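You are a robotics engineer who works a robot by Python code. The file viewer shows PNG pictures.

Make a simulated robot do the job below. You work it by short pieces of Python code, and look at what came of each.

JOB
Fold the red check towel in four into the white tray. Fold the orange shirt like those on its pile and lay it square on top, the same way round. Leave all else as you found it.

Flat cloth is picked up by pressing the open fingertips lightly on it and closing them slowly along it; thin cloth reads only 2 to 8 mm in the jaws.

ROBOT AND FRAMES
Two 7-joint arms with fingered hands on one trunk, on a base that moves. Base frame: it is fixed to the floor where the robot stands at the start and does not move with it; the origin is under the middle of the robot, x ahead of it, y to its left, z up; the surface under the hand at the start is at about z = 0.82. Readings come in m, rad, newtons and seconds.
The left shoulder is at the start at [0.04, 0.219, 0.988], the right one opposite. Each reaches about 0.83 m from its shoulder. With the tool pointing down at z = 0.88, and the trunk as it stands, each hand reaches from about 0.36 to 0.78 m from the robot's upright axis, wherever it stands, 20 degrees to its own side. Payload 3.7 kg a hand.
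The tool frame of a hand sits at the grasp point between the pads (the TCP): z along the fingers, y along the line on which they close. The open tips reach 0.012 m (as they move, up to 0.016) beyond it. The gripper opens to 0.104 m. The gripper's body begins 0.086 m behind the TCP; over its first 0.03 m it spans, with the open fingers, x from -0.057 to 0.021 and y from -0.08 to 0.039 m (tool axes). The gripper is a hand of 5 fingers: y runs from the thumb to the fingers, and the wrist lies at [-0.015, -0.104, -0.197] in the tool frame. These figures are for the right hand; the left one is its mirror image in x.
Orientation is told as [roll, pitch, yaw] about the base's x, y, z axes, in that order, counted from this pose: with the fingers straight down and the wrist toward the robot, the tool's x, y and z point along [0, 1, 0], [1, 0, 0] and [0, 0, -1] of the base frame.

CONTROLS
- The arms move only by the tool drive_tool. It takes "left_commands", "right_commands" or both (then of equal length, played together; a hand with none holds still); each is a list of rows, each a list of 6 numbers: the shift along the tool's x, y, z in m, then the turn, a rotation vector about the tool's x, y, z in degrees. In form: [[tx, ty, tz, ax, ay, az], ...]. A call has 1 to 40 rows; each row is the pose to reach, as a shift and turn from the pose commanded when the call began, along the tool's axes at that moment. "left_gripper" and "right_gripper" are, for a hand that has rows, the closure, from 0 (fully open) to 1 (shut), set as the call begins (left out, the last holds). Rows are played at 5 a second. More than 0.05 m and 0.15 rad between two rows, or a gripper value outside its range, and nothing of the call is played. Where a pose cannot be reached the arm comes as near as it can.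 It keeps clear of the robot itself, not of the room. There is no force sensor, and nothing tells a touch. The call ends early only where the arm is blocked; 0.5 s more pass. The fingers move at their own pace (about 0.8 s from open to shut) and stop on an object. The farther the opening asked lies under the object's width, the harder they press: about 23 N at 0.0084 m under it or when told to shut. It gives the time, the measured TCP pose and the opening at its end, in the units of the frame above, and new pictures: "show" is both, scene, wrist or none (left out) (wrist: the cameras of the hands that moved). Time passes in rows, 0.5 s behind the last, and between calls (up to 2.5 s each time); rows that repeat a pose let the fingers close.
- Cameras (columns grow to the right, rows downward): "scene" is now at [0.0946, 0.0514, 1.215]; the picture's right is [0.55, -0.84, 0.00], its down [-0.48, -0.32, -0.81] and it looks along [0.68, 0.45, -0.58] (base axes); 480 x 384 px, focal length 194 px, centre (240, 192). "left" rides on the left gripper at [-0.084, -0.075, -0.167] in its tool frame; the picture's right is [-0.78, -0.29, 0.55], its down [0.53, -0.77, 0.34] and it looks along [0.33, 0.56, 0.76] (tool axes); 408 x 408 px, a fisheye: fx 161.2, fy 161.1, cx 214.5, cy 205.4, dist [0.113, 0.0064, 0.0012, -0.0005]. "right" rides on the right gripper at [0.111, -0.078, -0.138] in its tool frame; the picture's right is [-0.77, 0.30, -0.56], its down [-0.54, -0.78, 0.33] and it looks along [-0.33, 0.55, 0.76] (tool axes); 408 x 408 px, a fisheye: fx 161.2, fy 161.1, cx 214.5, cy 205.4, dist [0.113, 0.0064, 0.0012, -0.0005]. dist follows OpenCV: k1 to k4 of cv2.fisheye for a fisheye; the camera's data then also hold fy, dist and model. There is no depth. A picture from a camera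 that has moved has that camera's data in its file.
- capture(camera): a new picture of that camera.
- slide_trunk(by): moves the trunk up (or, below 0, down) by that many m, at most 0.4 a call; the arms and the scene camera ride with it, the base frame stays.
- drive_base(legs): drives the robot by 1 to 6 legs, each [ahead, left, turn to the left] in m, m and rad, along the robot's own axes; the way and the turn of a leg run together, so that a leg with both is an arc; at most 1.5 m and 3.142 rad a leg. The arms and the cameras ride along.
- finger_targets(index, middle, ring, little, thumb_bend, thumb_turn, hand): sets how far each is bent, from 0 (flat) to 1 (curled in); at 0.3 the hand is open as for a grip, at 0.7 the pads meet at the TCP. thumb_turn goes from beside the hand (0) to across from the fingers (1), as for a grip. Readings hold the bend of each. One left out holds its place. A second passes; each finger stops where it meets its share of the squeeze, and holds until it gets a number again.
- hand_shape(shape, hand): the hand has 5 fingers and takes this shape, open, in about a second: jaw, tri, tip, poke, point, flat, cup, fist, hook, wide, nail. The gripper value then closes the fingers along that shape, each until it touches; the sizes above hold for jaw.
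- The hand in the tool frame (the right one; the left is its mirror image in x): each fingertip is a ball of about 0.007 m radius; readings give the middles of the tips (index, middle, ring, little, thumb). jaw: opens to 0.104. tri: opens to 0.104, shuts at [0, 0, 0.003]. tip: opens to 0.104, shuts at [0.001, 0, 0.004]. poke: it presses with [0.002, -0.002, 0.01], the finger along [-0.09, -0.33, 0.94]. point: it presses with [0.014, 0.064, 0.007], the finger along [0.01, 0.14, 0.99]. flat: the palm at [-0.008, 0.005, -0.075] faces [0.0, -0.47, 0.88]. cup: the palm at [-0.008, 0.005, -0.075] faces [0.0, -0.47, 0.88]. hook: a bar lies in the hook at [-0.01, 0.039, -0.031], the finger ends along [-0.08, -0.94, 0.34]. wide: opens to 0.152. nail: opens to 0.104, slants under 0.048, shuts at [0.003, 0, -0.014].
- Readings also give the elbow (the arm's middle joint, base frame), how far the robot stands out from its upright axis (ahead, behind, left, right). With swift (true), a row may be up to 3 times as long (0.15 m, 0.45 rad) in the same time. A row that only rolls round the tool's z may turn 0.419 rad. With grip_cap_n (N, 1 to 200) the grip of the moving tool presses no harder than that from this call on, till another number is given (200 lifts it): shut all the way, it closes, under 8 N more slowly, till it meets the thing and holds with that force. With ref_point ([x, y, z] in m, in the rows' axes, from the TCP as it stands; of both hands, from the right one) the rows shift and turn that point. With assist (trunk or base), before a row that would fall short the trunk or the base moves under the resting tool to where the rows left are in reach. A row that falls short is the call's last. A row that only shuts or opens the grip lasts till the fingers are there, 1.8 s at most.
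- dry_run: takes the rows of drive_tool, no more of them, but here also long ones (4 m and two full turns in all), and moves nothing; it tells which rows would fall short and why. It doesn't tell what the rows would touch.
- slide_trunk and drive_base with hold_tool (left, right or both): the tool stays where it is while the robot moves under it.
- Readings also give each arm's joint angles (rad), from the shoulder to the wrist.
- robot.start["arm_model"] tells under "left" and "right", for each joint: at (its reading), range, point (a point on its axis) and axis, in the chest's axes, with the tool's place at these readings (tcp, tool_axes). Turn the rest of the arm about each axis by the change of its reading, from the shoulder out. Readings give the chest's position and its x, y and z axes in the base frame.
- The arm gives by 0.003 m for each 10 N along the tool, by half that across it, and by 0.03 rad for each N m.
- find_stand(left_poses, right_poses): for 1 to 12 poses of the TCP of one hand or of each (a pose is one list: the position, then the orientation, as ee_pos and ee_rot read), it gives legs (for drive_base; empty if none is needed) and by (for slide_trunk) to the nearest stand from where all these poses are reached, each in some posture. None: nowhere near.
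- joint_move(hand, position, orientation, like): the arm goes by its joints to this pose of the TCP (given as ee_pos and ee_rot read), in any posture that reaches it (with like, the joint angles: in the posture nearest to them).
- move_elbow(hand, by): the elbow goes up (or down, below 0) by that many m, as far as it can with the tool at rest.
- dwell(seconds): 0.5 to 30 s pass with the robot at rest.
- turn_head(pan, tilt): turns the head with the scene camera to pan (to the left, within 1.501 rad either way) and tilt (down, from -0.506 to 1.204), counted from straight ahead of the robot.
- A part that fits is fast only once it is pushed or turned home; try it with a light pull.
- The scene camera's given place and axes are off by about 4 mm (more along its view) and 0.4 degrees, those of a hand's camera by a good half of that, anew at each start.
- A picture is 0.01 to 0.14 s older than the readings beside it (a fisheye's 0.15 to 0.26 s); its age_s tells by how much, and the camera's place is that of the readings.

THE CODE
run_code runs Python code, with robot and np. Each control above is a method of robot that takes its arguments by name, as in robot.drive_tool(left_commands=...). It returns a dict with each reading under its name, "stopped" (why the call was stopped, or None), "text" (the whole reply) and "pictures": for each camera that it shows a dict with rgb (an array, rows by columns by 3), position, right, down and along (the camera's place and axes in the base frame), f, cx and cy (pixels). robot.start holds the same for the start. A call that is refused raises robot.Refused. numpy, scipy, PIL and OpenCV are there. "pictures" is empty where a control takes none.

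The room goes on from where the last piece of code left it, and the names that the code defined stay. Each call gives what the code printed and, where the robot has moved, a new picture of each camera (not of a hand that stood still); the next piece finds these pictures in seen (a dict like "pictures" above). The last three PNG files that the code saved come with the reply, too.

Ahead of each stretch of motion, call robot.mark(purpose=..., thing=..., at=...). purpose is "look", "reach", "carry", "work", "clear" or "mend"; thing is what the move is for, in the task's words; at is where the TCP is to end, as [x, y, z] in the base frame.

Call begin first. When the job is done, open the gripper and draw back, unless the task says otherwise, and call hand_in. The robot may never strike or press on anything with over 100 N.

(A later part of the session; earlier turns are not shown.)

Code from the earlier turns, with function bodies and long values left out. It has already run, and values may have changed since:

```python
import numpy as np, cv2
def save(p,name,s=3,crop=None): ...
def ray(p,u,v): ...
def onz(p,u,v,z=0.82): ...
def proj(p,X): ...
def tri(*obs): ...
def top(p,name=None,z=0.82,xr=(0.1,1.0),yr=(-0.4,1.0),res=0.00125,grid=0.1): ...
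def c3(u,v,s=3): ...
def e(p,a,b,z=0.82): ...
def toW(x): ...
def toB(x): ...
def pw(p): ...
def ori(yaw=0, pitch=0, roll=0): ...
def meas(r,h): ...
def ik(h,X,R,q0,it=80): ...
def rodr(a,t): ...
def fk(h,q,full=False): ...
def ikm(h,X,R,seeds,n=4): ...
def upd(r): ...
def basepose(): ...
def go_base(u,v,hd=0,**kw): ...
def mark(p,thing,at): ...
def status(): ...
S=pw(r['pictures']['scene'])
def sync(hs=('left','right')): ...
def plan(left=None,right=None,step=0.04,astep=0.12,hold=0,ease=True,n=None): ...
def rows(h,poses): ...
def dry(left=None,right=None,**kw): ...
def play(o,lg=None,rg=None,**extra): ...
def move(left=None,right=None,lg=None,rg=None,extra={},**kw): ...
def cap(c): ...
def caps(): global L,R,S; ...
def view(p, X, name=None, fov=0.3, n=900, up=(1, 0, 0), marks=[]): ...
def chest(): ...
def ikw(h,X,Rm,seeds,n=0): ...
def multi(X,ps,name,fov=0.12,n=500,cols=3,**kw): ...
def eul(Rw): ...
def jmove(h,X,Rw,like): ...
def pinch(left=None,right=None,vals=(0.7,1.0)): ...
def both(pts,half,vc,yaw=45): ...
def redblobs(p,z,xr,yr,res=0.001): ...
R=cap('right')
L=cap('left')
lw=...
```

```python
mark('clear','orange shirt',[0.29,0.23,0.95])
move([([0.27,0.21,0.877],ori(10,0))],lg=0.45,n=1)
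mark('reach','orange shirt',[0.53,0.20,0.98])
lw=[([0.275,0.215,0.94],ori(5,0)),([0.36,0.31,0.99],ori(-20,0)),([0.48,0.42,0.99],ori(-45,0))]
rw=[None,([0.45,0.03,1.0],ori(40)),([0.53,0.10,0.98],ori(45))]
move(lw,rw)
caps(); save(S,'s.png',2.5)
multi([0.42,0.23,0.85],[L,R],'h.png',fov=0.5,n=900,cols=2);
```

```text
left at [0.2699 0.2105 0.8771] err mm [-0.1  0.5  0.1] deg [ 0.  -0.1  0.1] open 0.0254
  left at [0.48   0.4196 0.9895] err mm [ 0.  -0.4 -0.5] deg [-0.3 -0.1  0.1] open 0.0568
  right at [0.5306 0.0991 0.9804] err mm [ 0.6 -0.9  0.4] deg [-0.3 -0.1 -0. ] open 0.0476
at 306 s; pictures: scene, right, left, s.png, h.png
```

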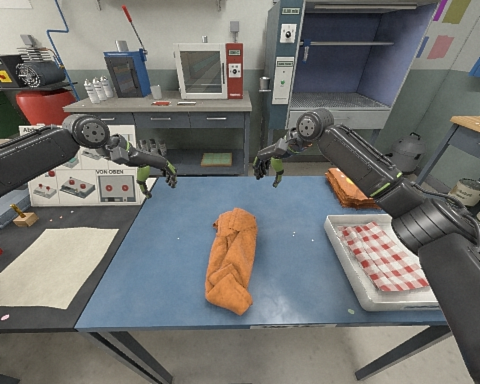

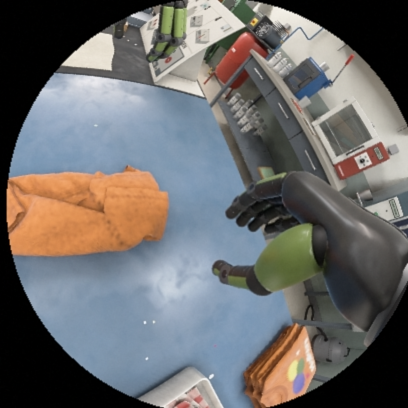

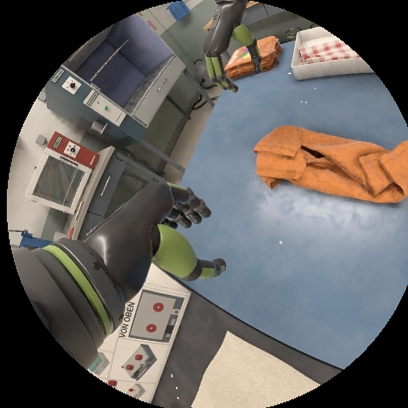

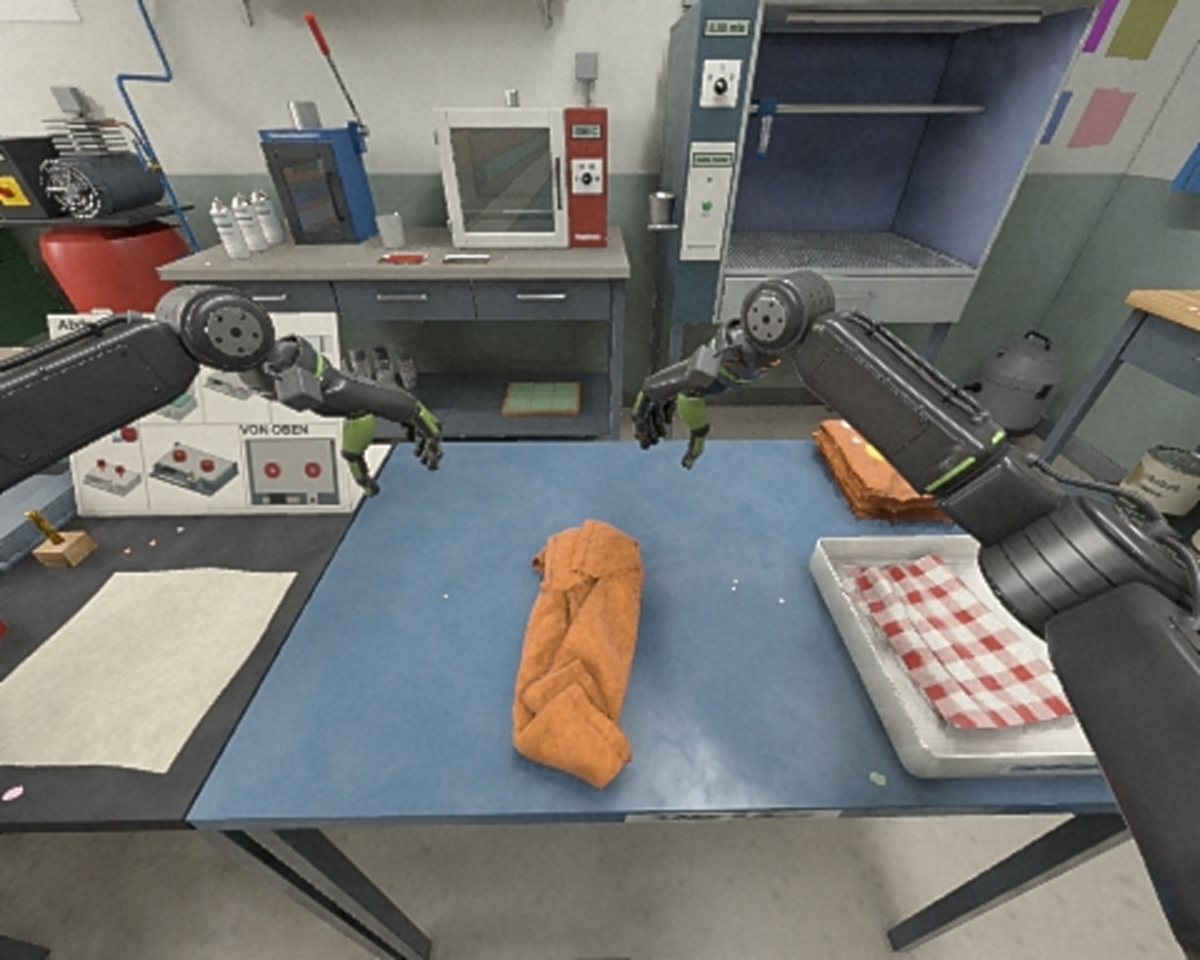

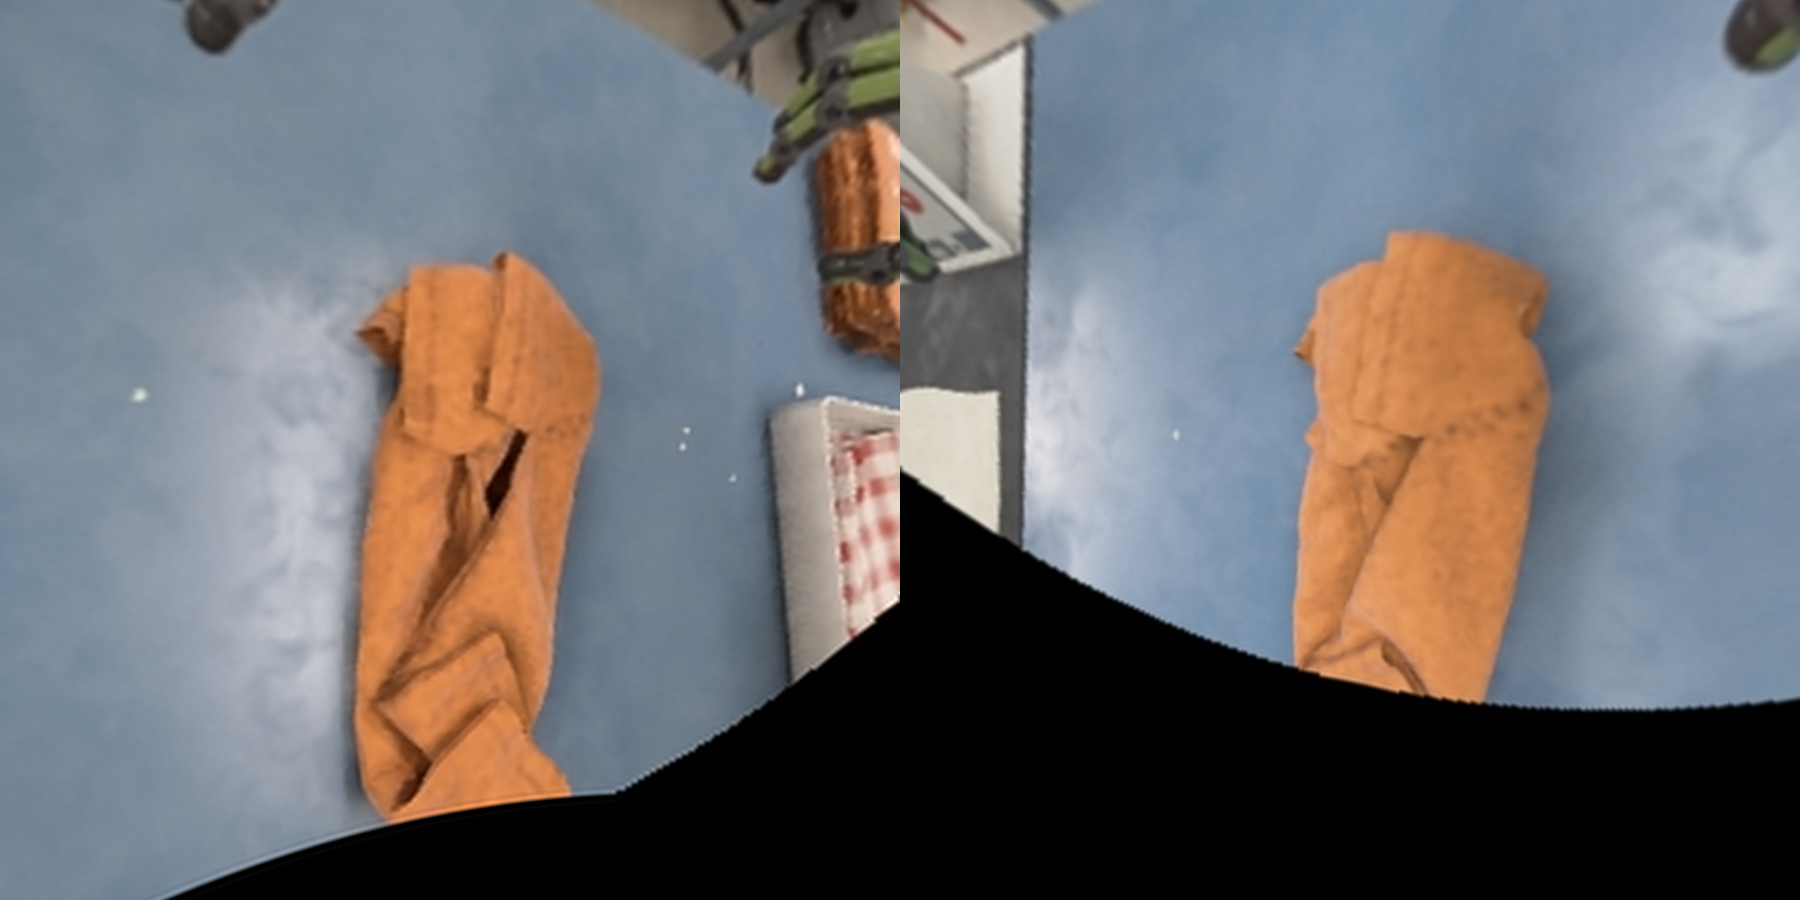

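```python
vs=multi([0.50,0.225,0.86],[L,R,S],'h.png',fov=0.2,n=900,cols=2);
```

```text
at 306 s; pictures: h.png
```

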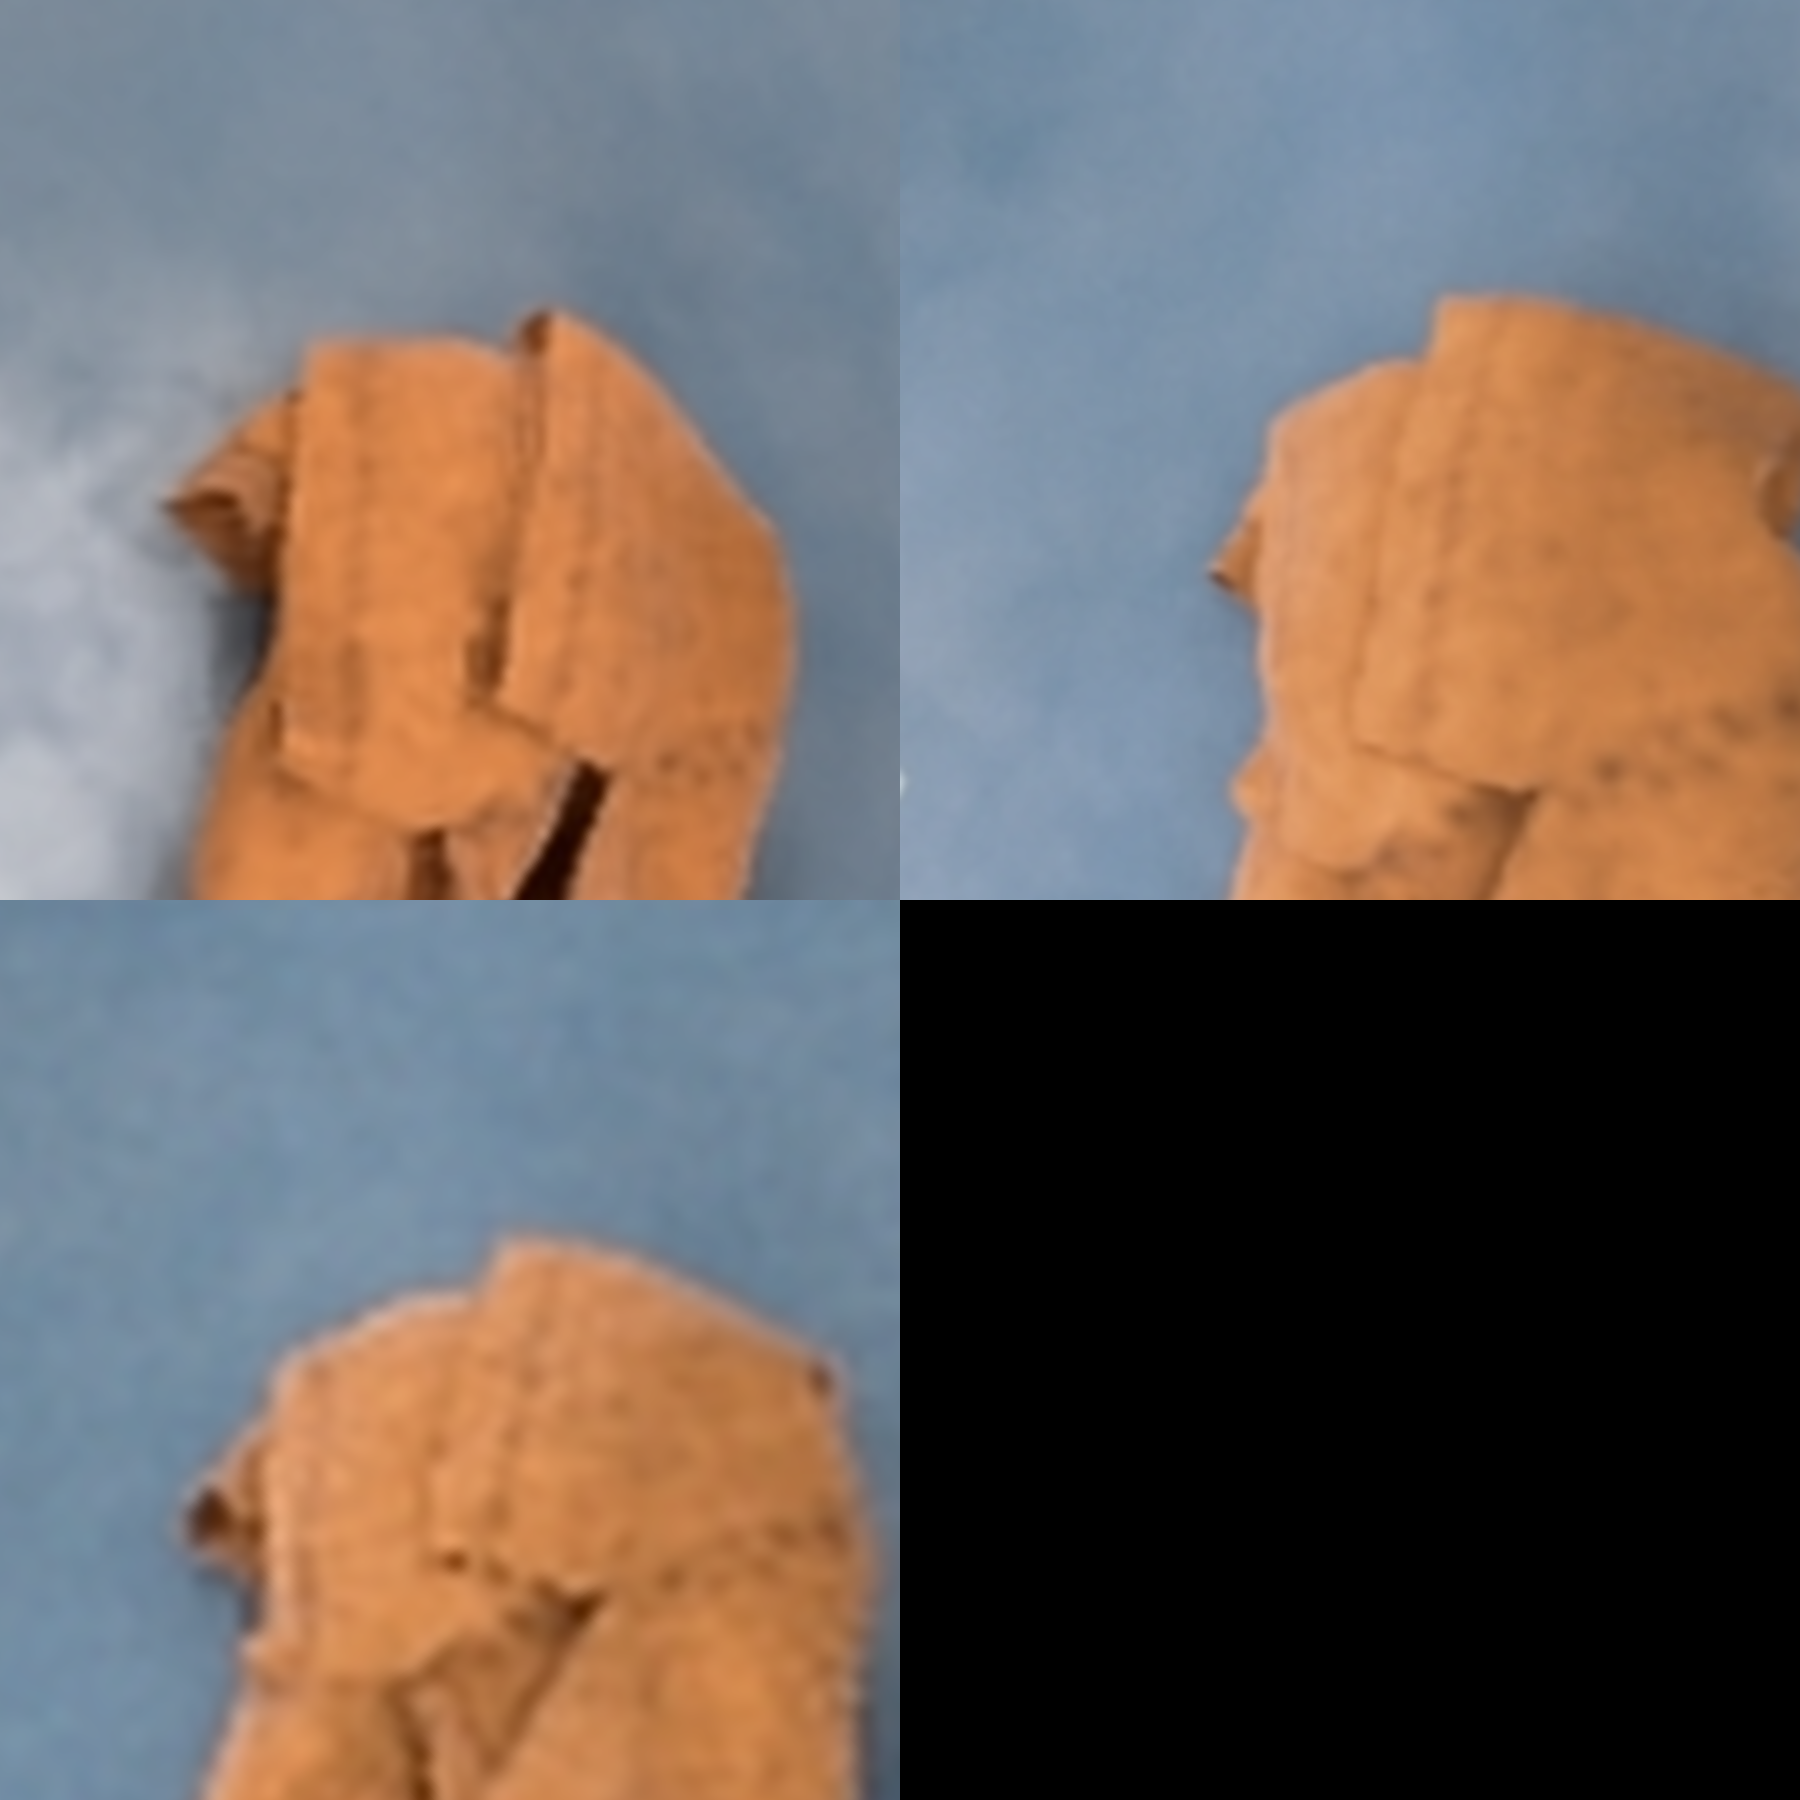

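```python
def sh(p,d):
    q=dict(p); q['position']=np.array(p['position'])+np.array(d); return q
def tri3(vs,a,b,c=None,fr='R'):
    # vs = [L,R,S] views; result in the frame of hand camera fr
    o={'R':0,'L':0.010}[fr]
    obs=[]
    if a is not None: obs.append((sh(vs[0],[-0.010+o,0,0]),*a))
    if b is not None: obs.append((sh(vs[1],[o,0,0]),*b))
    if c is not None: obs.append((sh(vs[2],[-0.002+o,-0.007,0]),*c))
    return tri(*obs)
print('R cuff far',tri3(vs,(552,310),(540,298),(505,342)))
print('R cuff near',tri3(vs,(497,700),(452,745),(435,648)))
print('R armpit',tri3(vs,(610,768),(638,792),(608,698)))
print('L cuff far',tri3(vs,(308,347),(373,428),(283,465)))
print('L cuff near',tri3(vs,(283,745),(333,790),(245,752)))
print('collar tip',tri3(vs,(163,502),(308,572),(185,615)))
```

```text
R cuff far (array([0.5288, 0.2023, 0.8657]), [0.0018, 0.0018, 0.0033])
R cuff near (array([0.4334, 0.2201, 0.8685]), [0.0014, 0.002, 0.0012])
R armpit (array([0.4244, 0.1849, 0.8606]), [0.0013, 0.0015, 0.0012])
L cuff far (array([0.5136, 0.2548, 0.8436]), [0.0019, 0.0015, 0.003])
L cuff near (array([0.4246, 0.2595, 0.848 ]), [0.0031, 0.0032, 0.0022])
collar tip (array([0.48  , 0.2792, 0.8286]), [0.0033, 0.0028, 0.0011])
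at 306 s; pictures: none, as the robot has not moved
```

```python
G=np.array([0.507,0.177,0.858])
rw=[([0.515,0.15,0.945],ori(12)),(G+[0,0,0.045],ori(-15,-5)),(G,ori(-15,-5))]
d=dry(None,rw+[([0.50,0.14,0.92],ori(10)),([0.50,0.07,0.93],ori(50))])
if 'every row' in d['text']:
    mark('reach','orange shirt',G)
    move(None,rw,rg=0.48)
    caps()
    multi([0.505,0.19,0.86],[L,R,S],'h.png',fov=0.17,n=600,cols=3,up=(0,0,1))
```

```text
rows 21 every row is in reach
right fingertips at the last pose, as now bent (base frame): [[0.463, 0.246, 0.926], [0.479, 0.238, 0.926], [0.494, 0.233, 0.93], [0.509, 0.229, 0.942], [0.445, 0.185, 0.928]]
  right at [0.5077 0.176  0.8575] err mm [ 0.7 -1.  -0.5] deg [-0.3 -0.1  0.2] open 0.0524
at 308 s; pictures: scene, right, h.png
```

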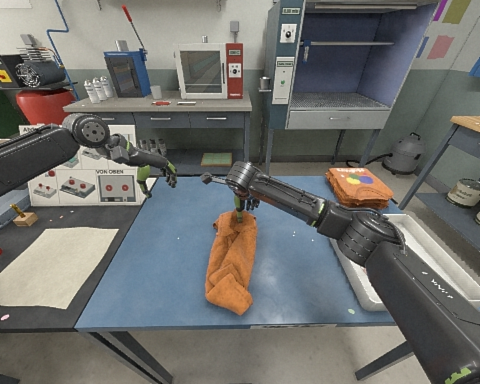

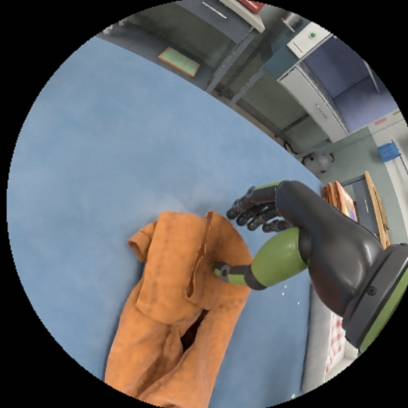

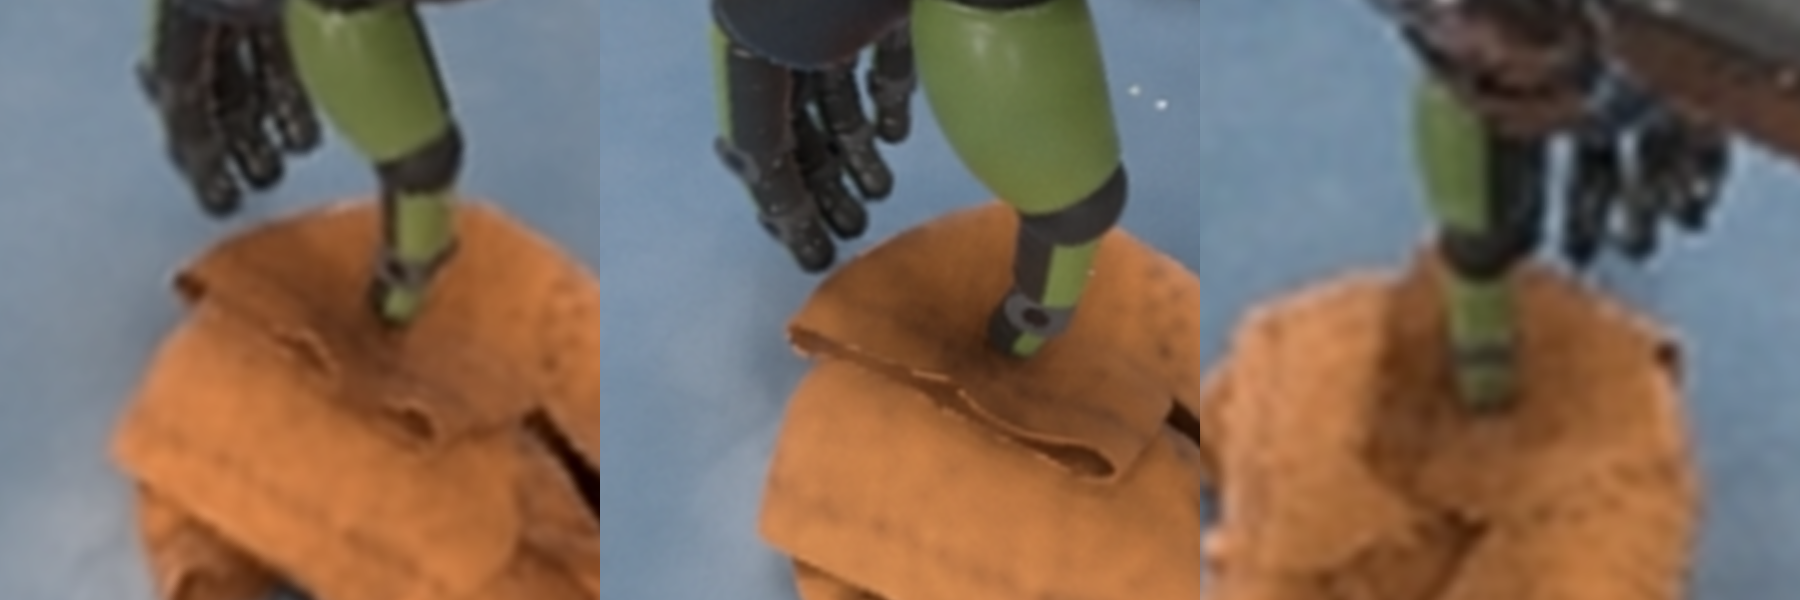

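```python
G2=G+[0,0,-0.003]
pinch(None,G2,vals=(0.7,1.0))
mark('work','orange shirt',[0.50,0.07,0.91])
move(None,[([0.505,0.165,0.895],ori(-5,-3))])
caps()
multi([0.505,0.19,0.86],[L,R,S],'h.png',fov=0.2,n=600,cols=3,up=(0,0,1));
```

```text
right at [0.5076 0.176  0.8551] err mm [ 0.6 -1.   0.1] deg [-0.3 -0.1  0.2] open 0.039
  right at [0.5074 0.1762 0.8551] err mm [ 0.4 -0.8  0.1] deg [-0.3 -0.1  0.2] open 0.0168
  right at [0.5055 0.1646 0.895 ] err mm [ 0.5 -0.4 -0. ] deg [-0.2 -0.  -0.1] open 0.0058
at 311 s; pictures: scene, right, h.png
```

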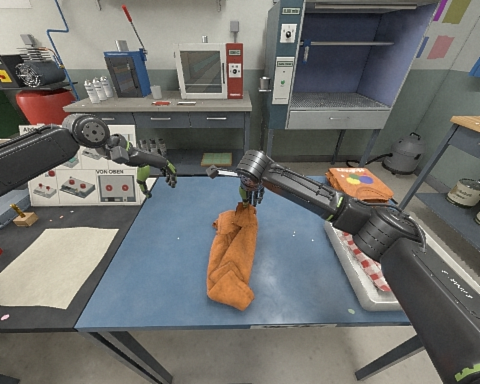

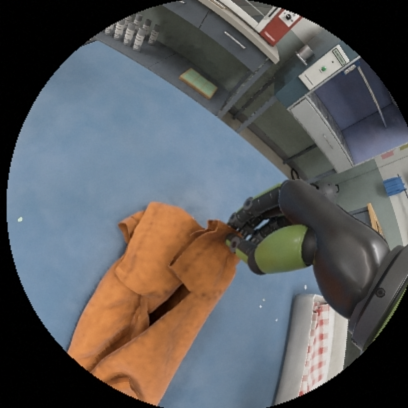

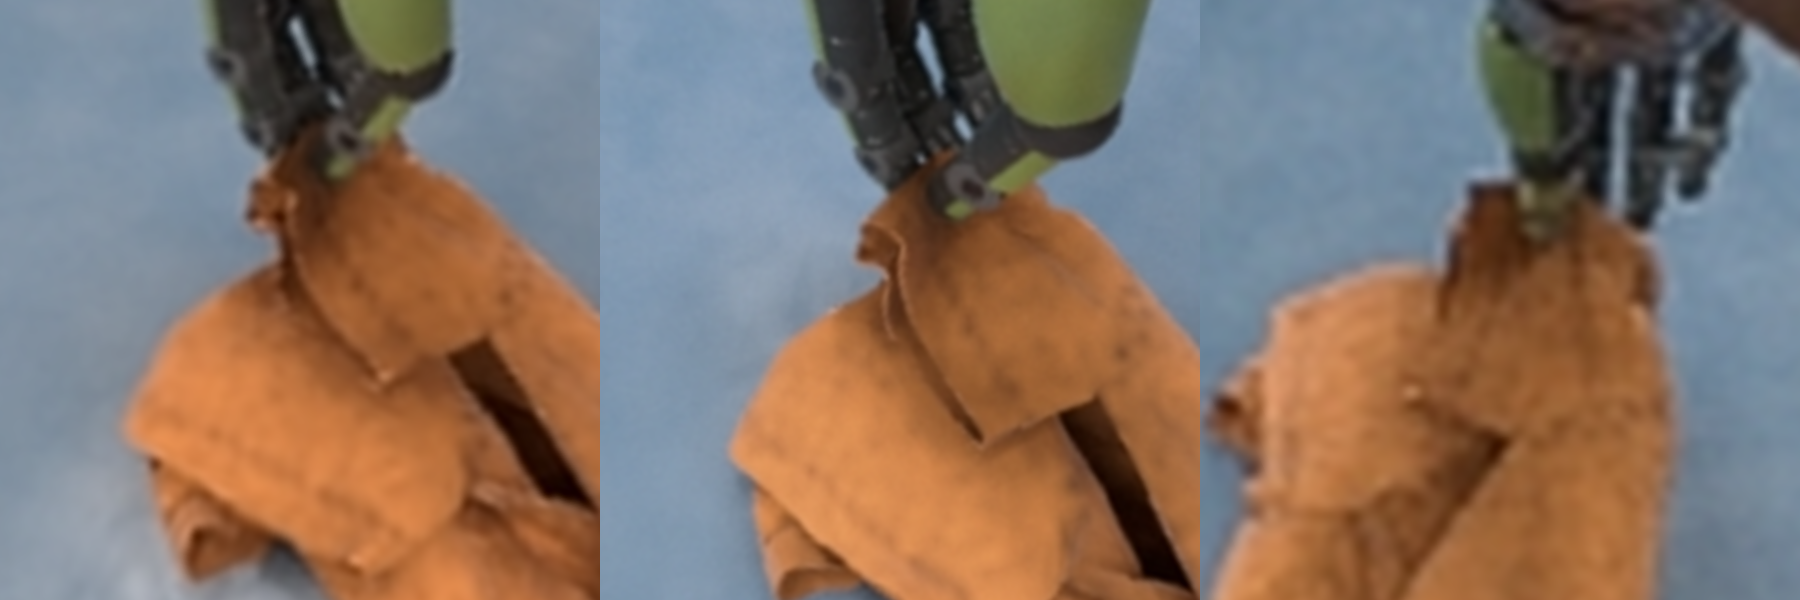

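```python
rw=[([0.495,0.12,0.925],ori(30)),([0.49,0.065,0.92],ori(70))]
lw=[([0.49,0.37,0.97],ori(-30)),([0.50,0.31,0.94],ori(-15))]
d=dry(lw,rw)
if 'every row' in d['text']:
    move(lw,rw,step=0.03)
    caps()
    vs=multi([0.48,0.19,0.85],[L,R,S],'h.png',fov=0.3,n=900,cols=2)
```

```text
rows 13 every row is in reach
left fingertips at the last pose, as now bent (base frame): [[0.422, 0.44, 0.936], [0.421, 0.457, 0.936], [0.421, 0.473, 0.94], [0.423, 0.488, 0.952], [0.348, 0.443, 0.937]]
right fingertips at the last pose, as now bent (base frame): [[0.446, 0.218, 0.916], [0.46, 0.213, 0.917], [0.476, 0.211, 0.92], [0.492, 0.211, 0.932], [0.448, 0.207, 0.921]]
  left at [0.5003 0.3102 0.9406] err mm [0.3 0.2 0.6] deg [-0.1  0.1 -0.1] open 0.0568
  right at [0.4908 0.064  0.9203] err mm [ 0.8 -1.   0.3] deg [ 0.3  0.2 -0.2] open 0.0
at 315 s; pictures: scene, right, left, h.png
```

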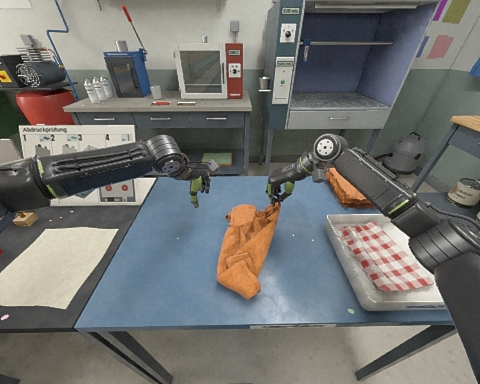

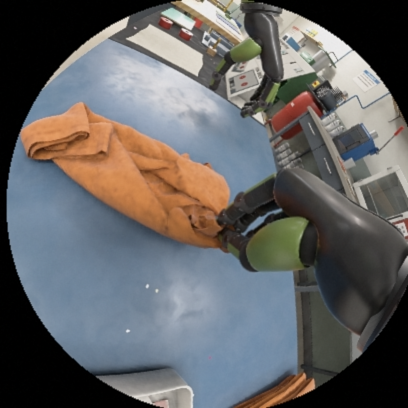

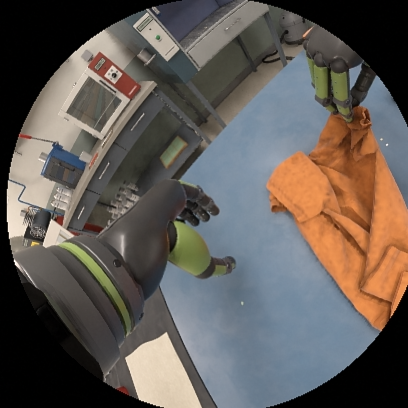

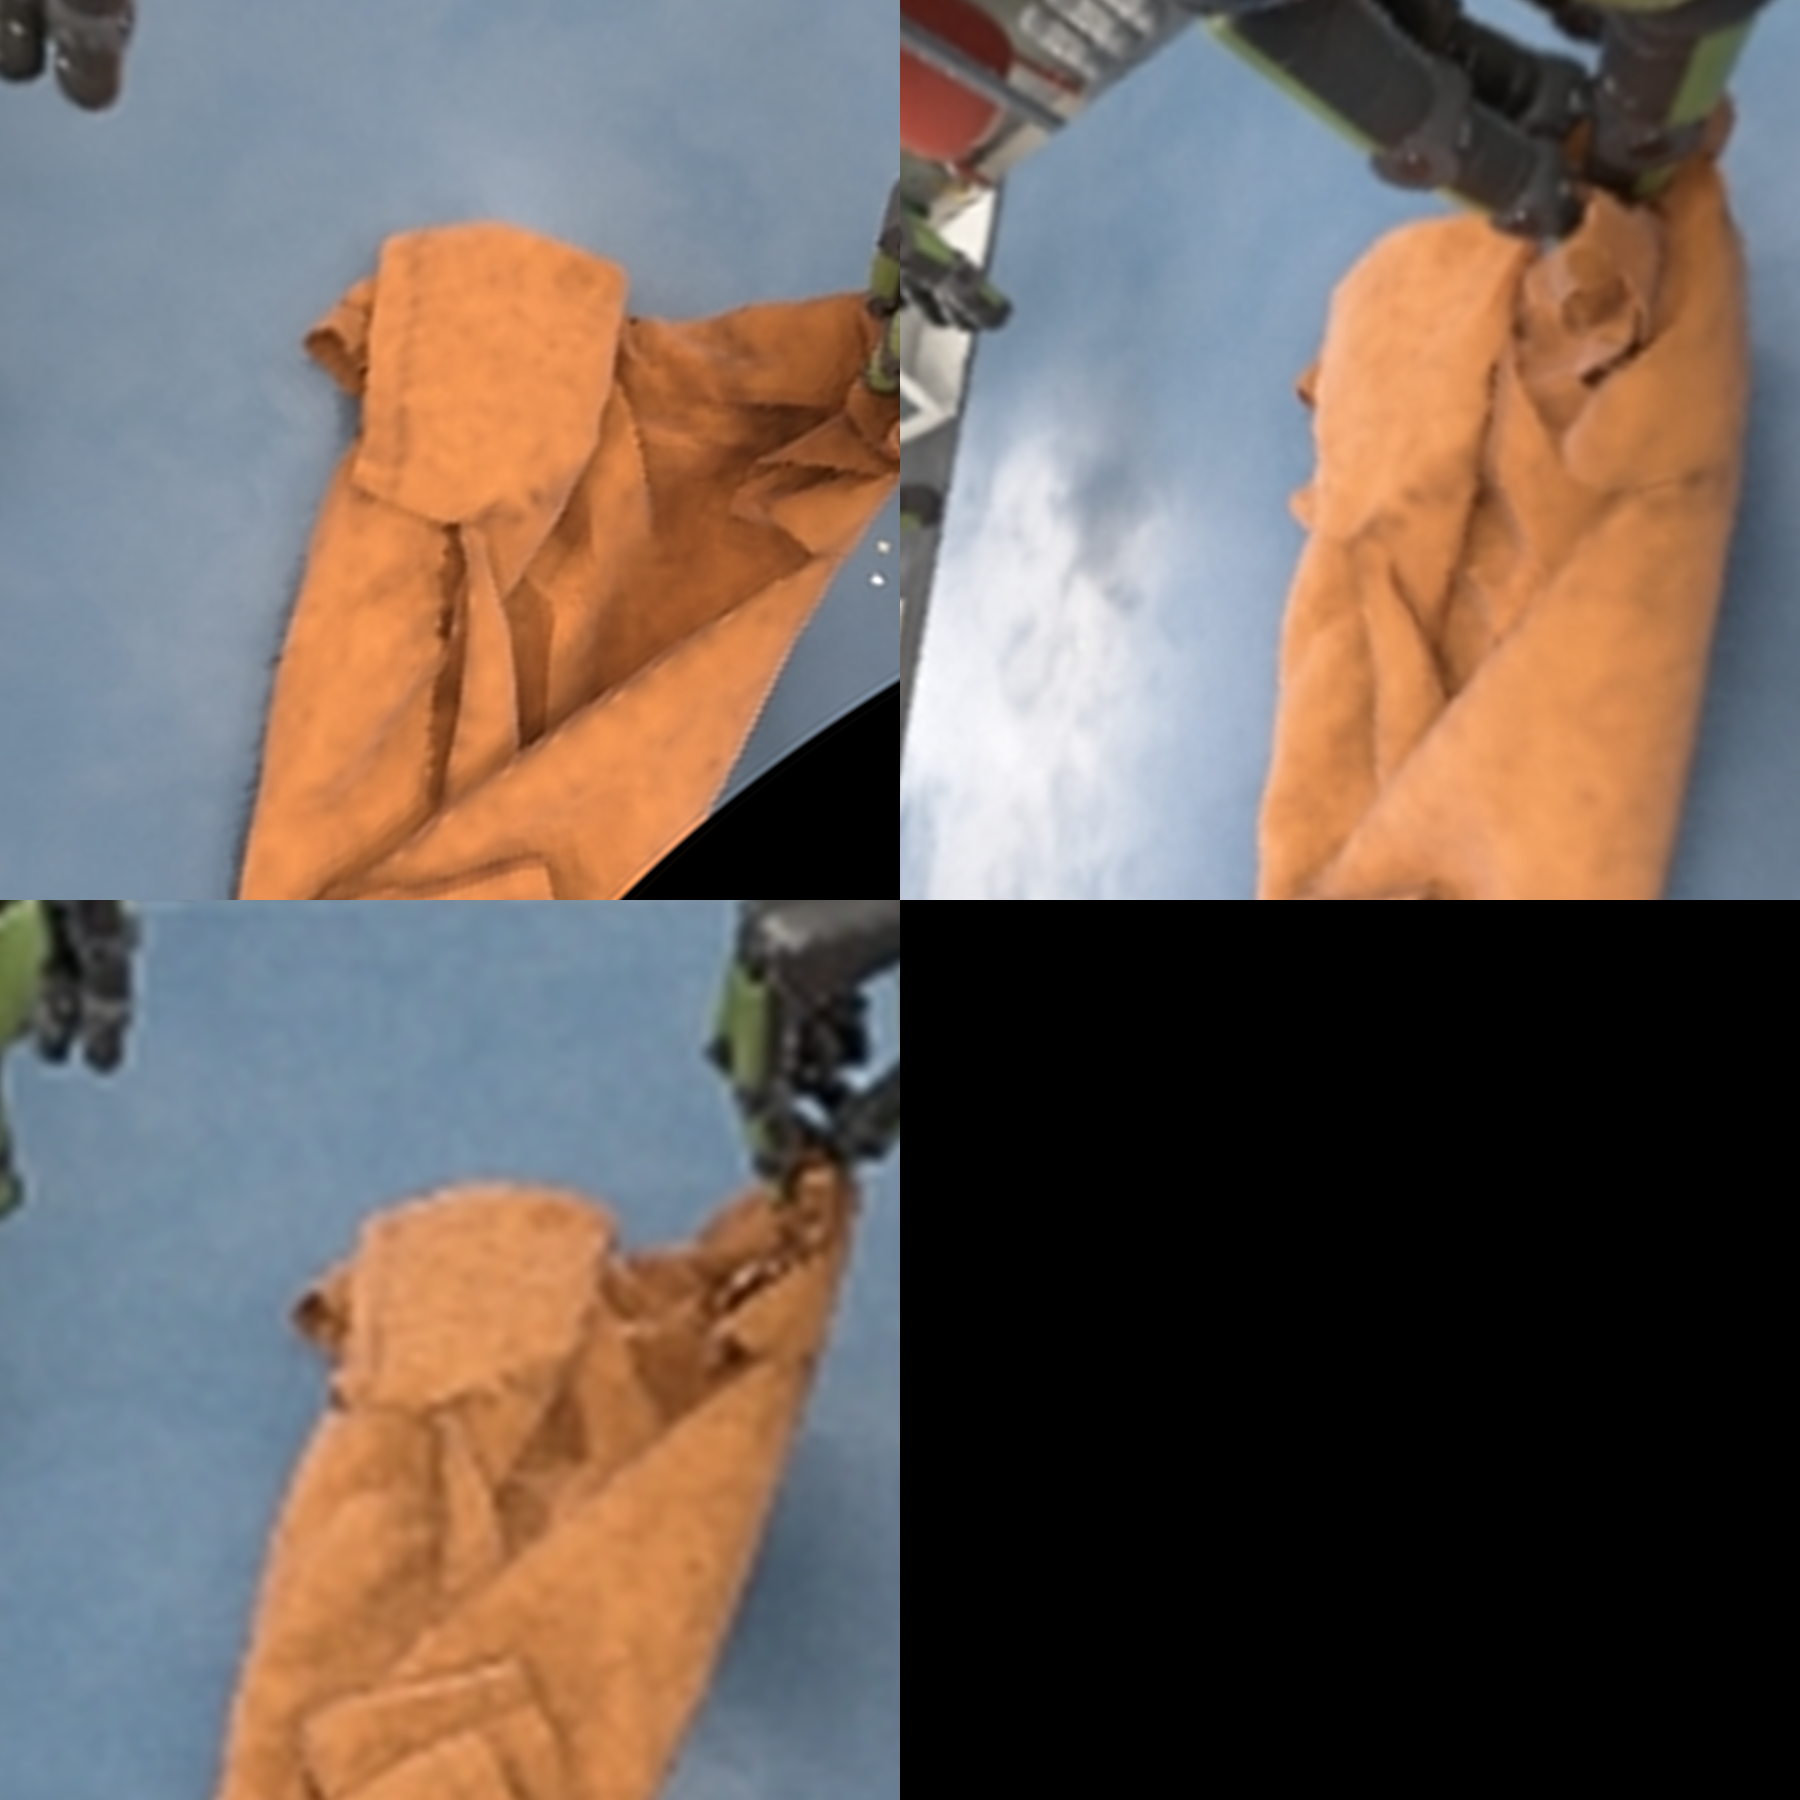

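```python
print('cuff far',tri3(vs,(385,238),(437,290),(368,320),'L'))
print('mid',tri3(vs,(495,222),(510,228),(490,285),'L'))
print('right end',tri3(vs,(627,268),None,(612,315),'L'))
print('cuff near',tri3(vs,(355,487),(392,510),(335,495),'L'))
print('collar',tri3(vs,(305,345),(398,382),(293,412),'L'))
multi([0.51,0.19,0.85],[L,R,S],'h.png',fov=0.2,n=600,cols=3,up=(0,0,1));
```

```text
cuff far (array([0.5666, 0.2116, 0.8337]), [0.0009, 0.0015, 0.0024])
mid (array([0.5733, 0.1694, 0.8435]), [0.0016, 0.0023, 0.0032])
right end (array([0.5526, 0.1246, 0.8536]), [0.0016, 0.0016])
cuff near (array([0.4712, 0.2203, 0.8453]), [0.0044, 0.0041, 0.0007])
collar (array([0.5304, 0.2378, 0.8244]), [0.0062, 0.006, 0.0013])
at 315 s; pictures: h.png
```

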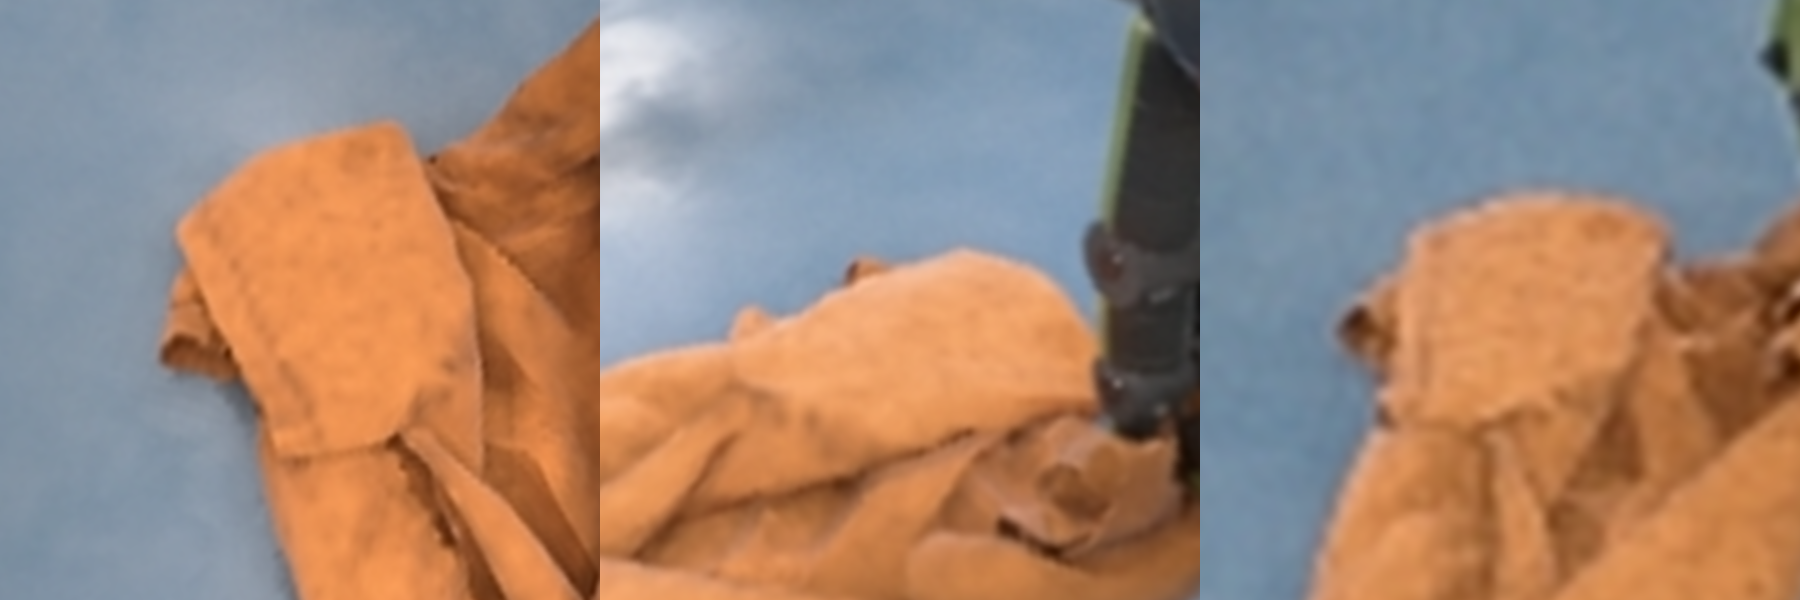

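```python
G=np.array([0.556,0.186,0.839])
lw=[([0.54,0.23,0.92],ori(-10)),(G+[0,0,0.04],ori(-8)),(G,ori(-8))]
d=dry(lw)
if 'every row' in d['text']:
    mark('reach','orange shirt',G)
    move(lw,lg=0.58)
    caps()
    multi([0.555,0.185,0.845],[L,S],'h0.png',fov=0.15,n=600,cols=2,up=(0,0,1))
```

```text
rows 7 every row is in reach
left fingertips at the last pose, as now bent (base frame): [[0.512, 0.343, 0.835], [0.51, 0.36, 0.835], [0.508, 0.376, 0.839], [0.508, 0.391, 0.851], [0.439, 0.337, 0.836]]
  left at [0.5569 0.1853 0.8412] err mm [ 0.9 -0.7  2.2] deg [ 0.1 -0.1 -0.2] open 0.044
at 320 s; pictures: scene, left, h0.png
```

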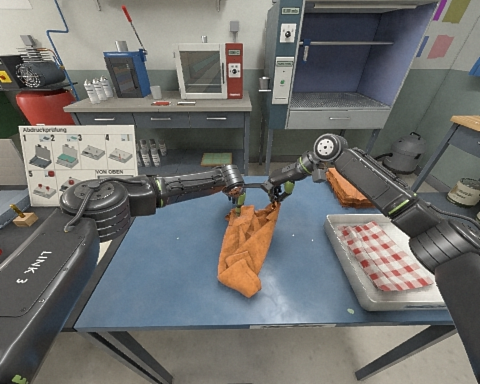

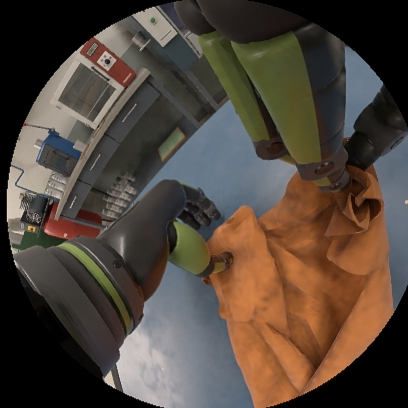

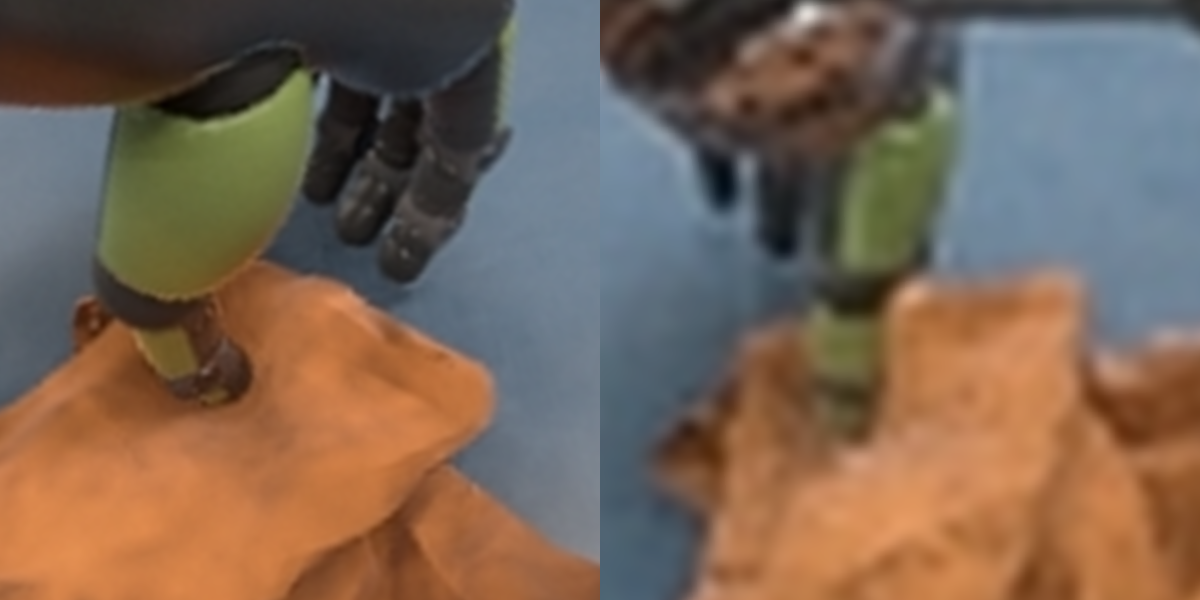

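```python
pinch(G+[-0.002,0,0.002],None,vals=(0.8,1.0))
mark('work','orange shirt',[0.52,0.30,0.93])
move([([0.55,0.195,0.885],ori(-10)),([0.53,0.27,0.925],ori(-15))],step=0.03)
caps()
multi([0.50,0.19,0.87],[L,R,S],'h.png',fov=0.35,n=600,cols=3,up=(0,0,1));
```

```text
left at [0.5542 0.1852 0.8415] err mm [ 0.2 -0.8  0.5] deg [ 0.1 -0.  -0.2] open 0.0286
  left at [0.5541 0.1855 0.8412] err mm [ 0.1 -0.5  0.2] deg [ 0.1 -0.1 -0.2] open 0.012
  left at [0.5299 0.2701 0.9257] err mm [-0.1  0.1  0.7] deg [-0.2 -0.2 -0. ] open 0.0004
at 326 s; pictures: scene, left, h.png
```

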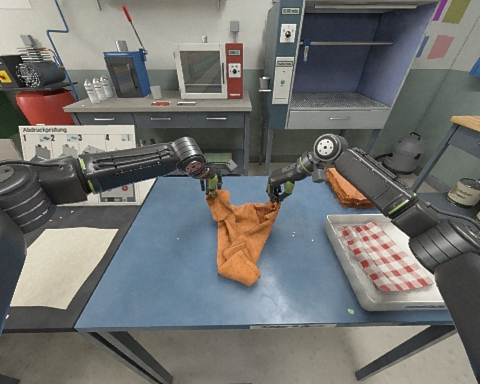

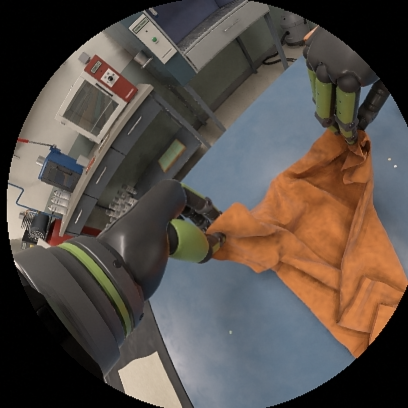

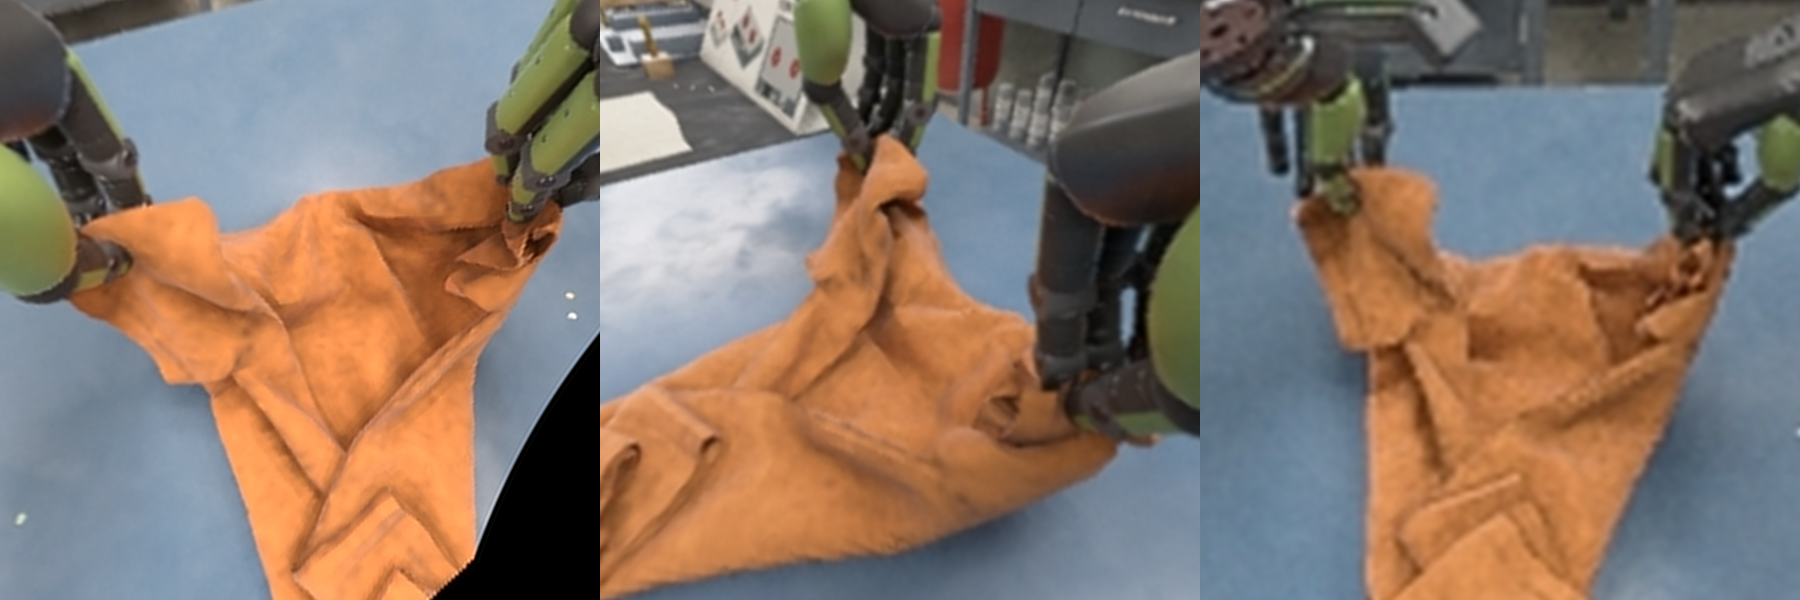

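```python
lw=[([0.50,0.33,1.05],ori(-22,10)),([0.46,0.375,1.30],ori(-30,32))]
rw=[([0.49,0.05,1.05],ori(75,10)),([0.46,0.045,1.30],ori(75,30))]
d=dry(lw,rw)
if 'every row' in d['text']:
    mark('work','orange shirt',[0.46,0.375,1.30])
    move(lw,rw)
    caps(); save(S,'s.png',2.5)
    multi([0.46,0.21,1.15],[L,R],'h.png',fov=0.55,n=800,cols=2,up=(0,0,1))
```

```text
rows 12 every row is in reach
left fingertips at the last pose, as now bent (base frame): [[0.337, 0.486, 1.301], [0.337, 0.504, 1.3], [0.333, 0.521, 1.3], [0.332, 0.537, 1.311], [0.325, 0.494, 1.298]]
right fingertips at the last pose, as now bent (base frame): [[0.422, 0.192, 1.302], [0.438, 0.187, 1.3], [0.453, 0.18, 1.3], [0.469, 0.177, 1.312], [0.427, 0.182, 1.303]]
  left at [0.4598 0.3756 1.3005] err mm [-0.2  0.6  0.5] deg [ 0.1 -0.   0. ] open 0.0
  right at [0.4606 0.0445 1.3002] err mm [ 0.6 -0.5  0.2] deg [-0.1  0.   0.2] open 0.0
at 330 s; pictures: scene, right, left, s.png, h.png
```

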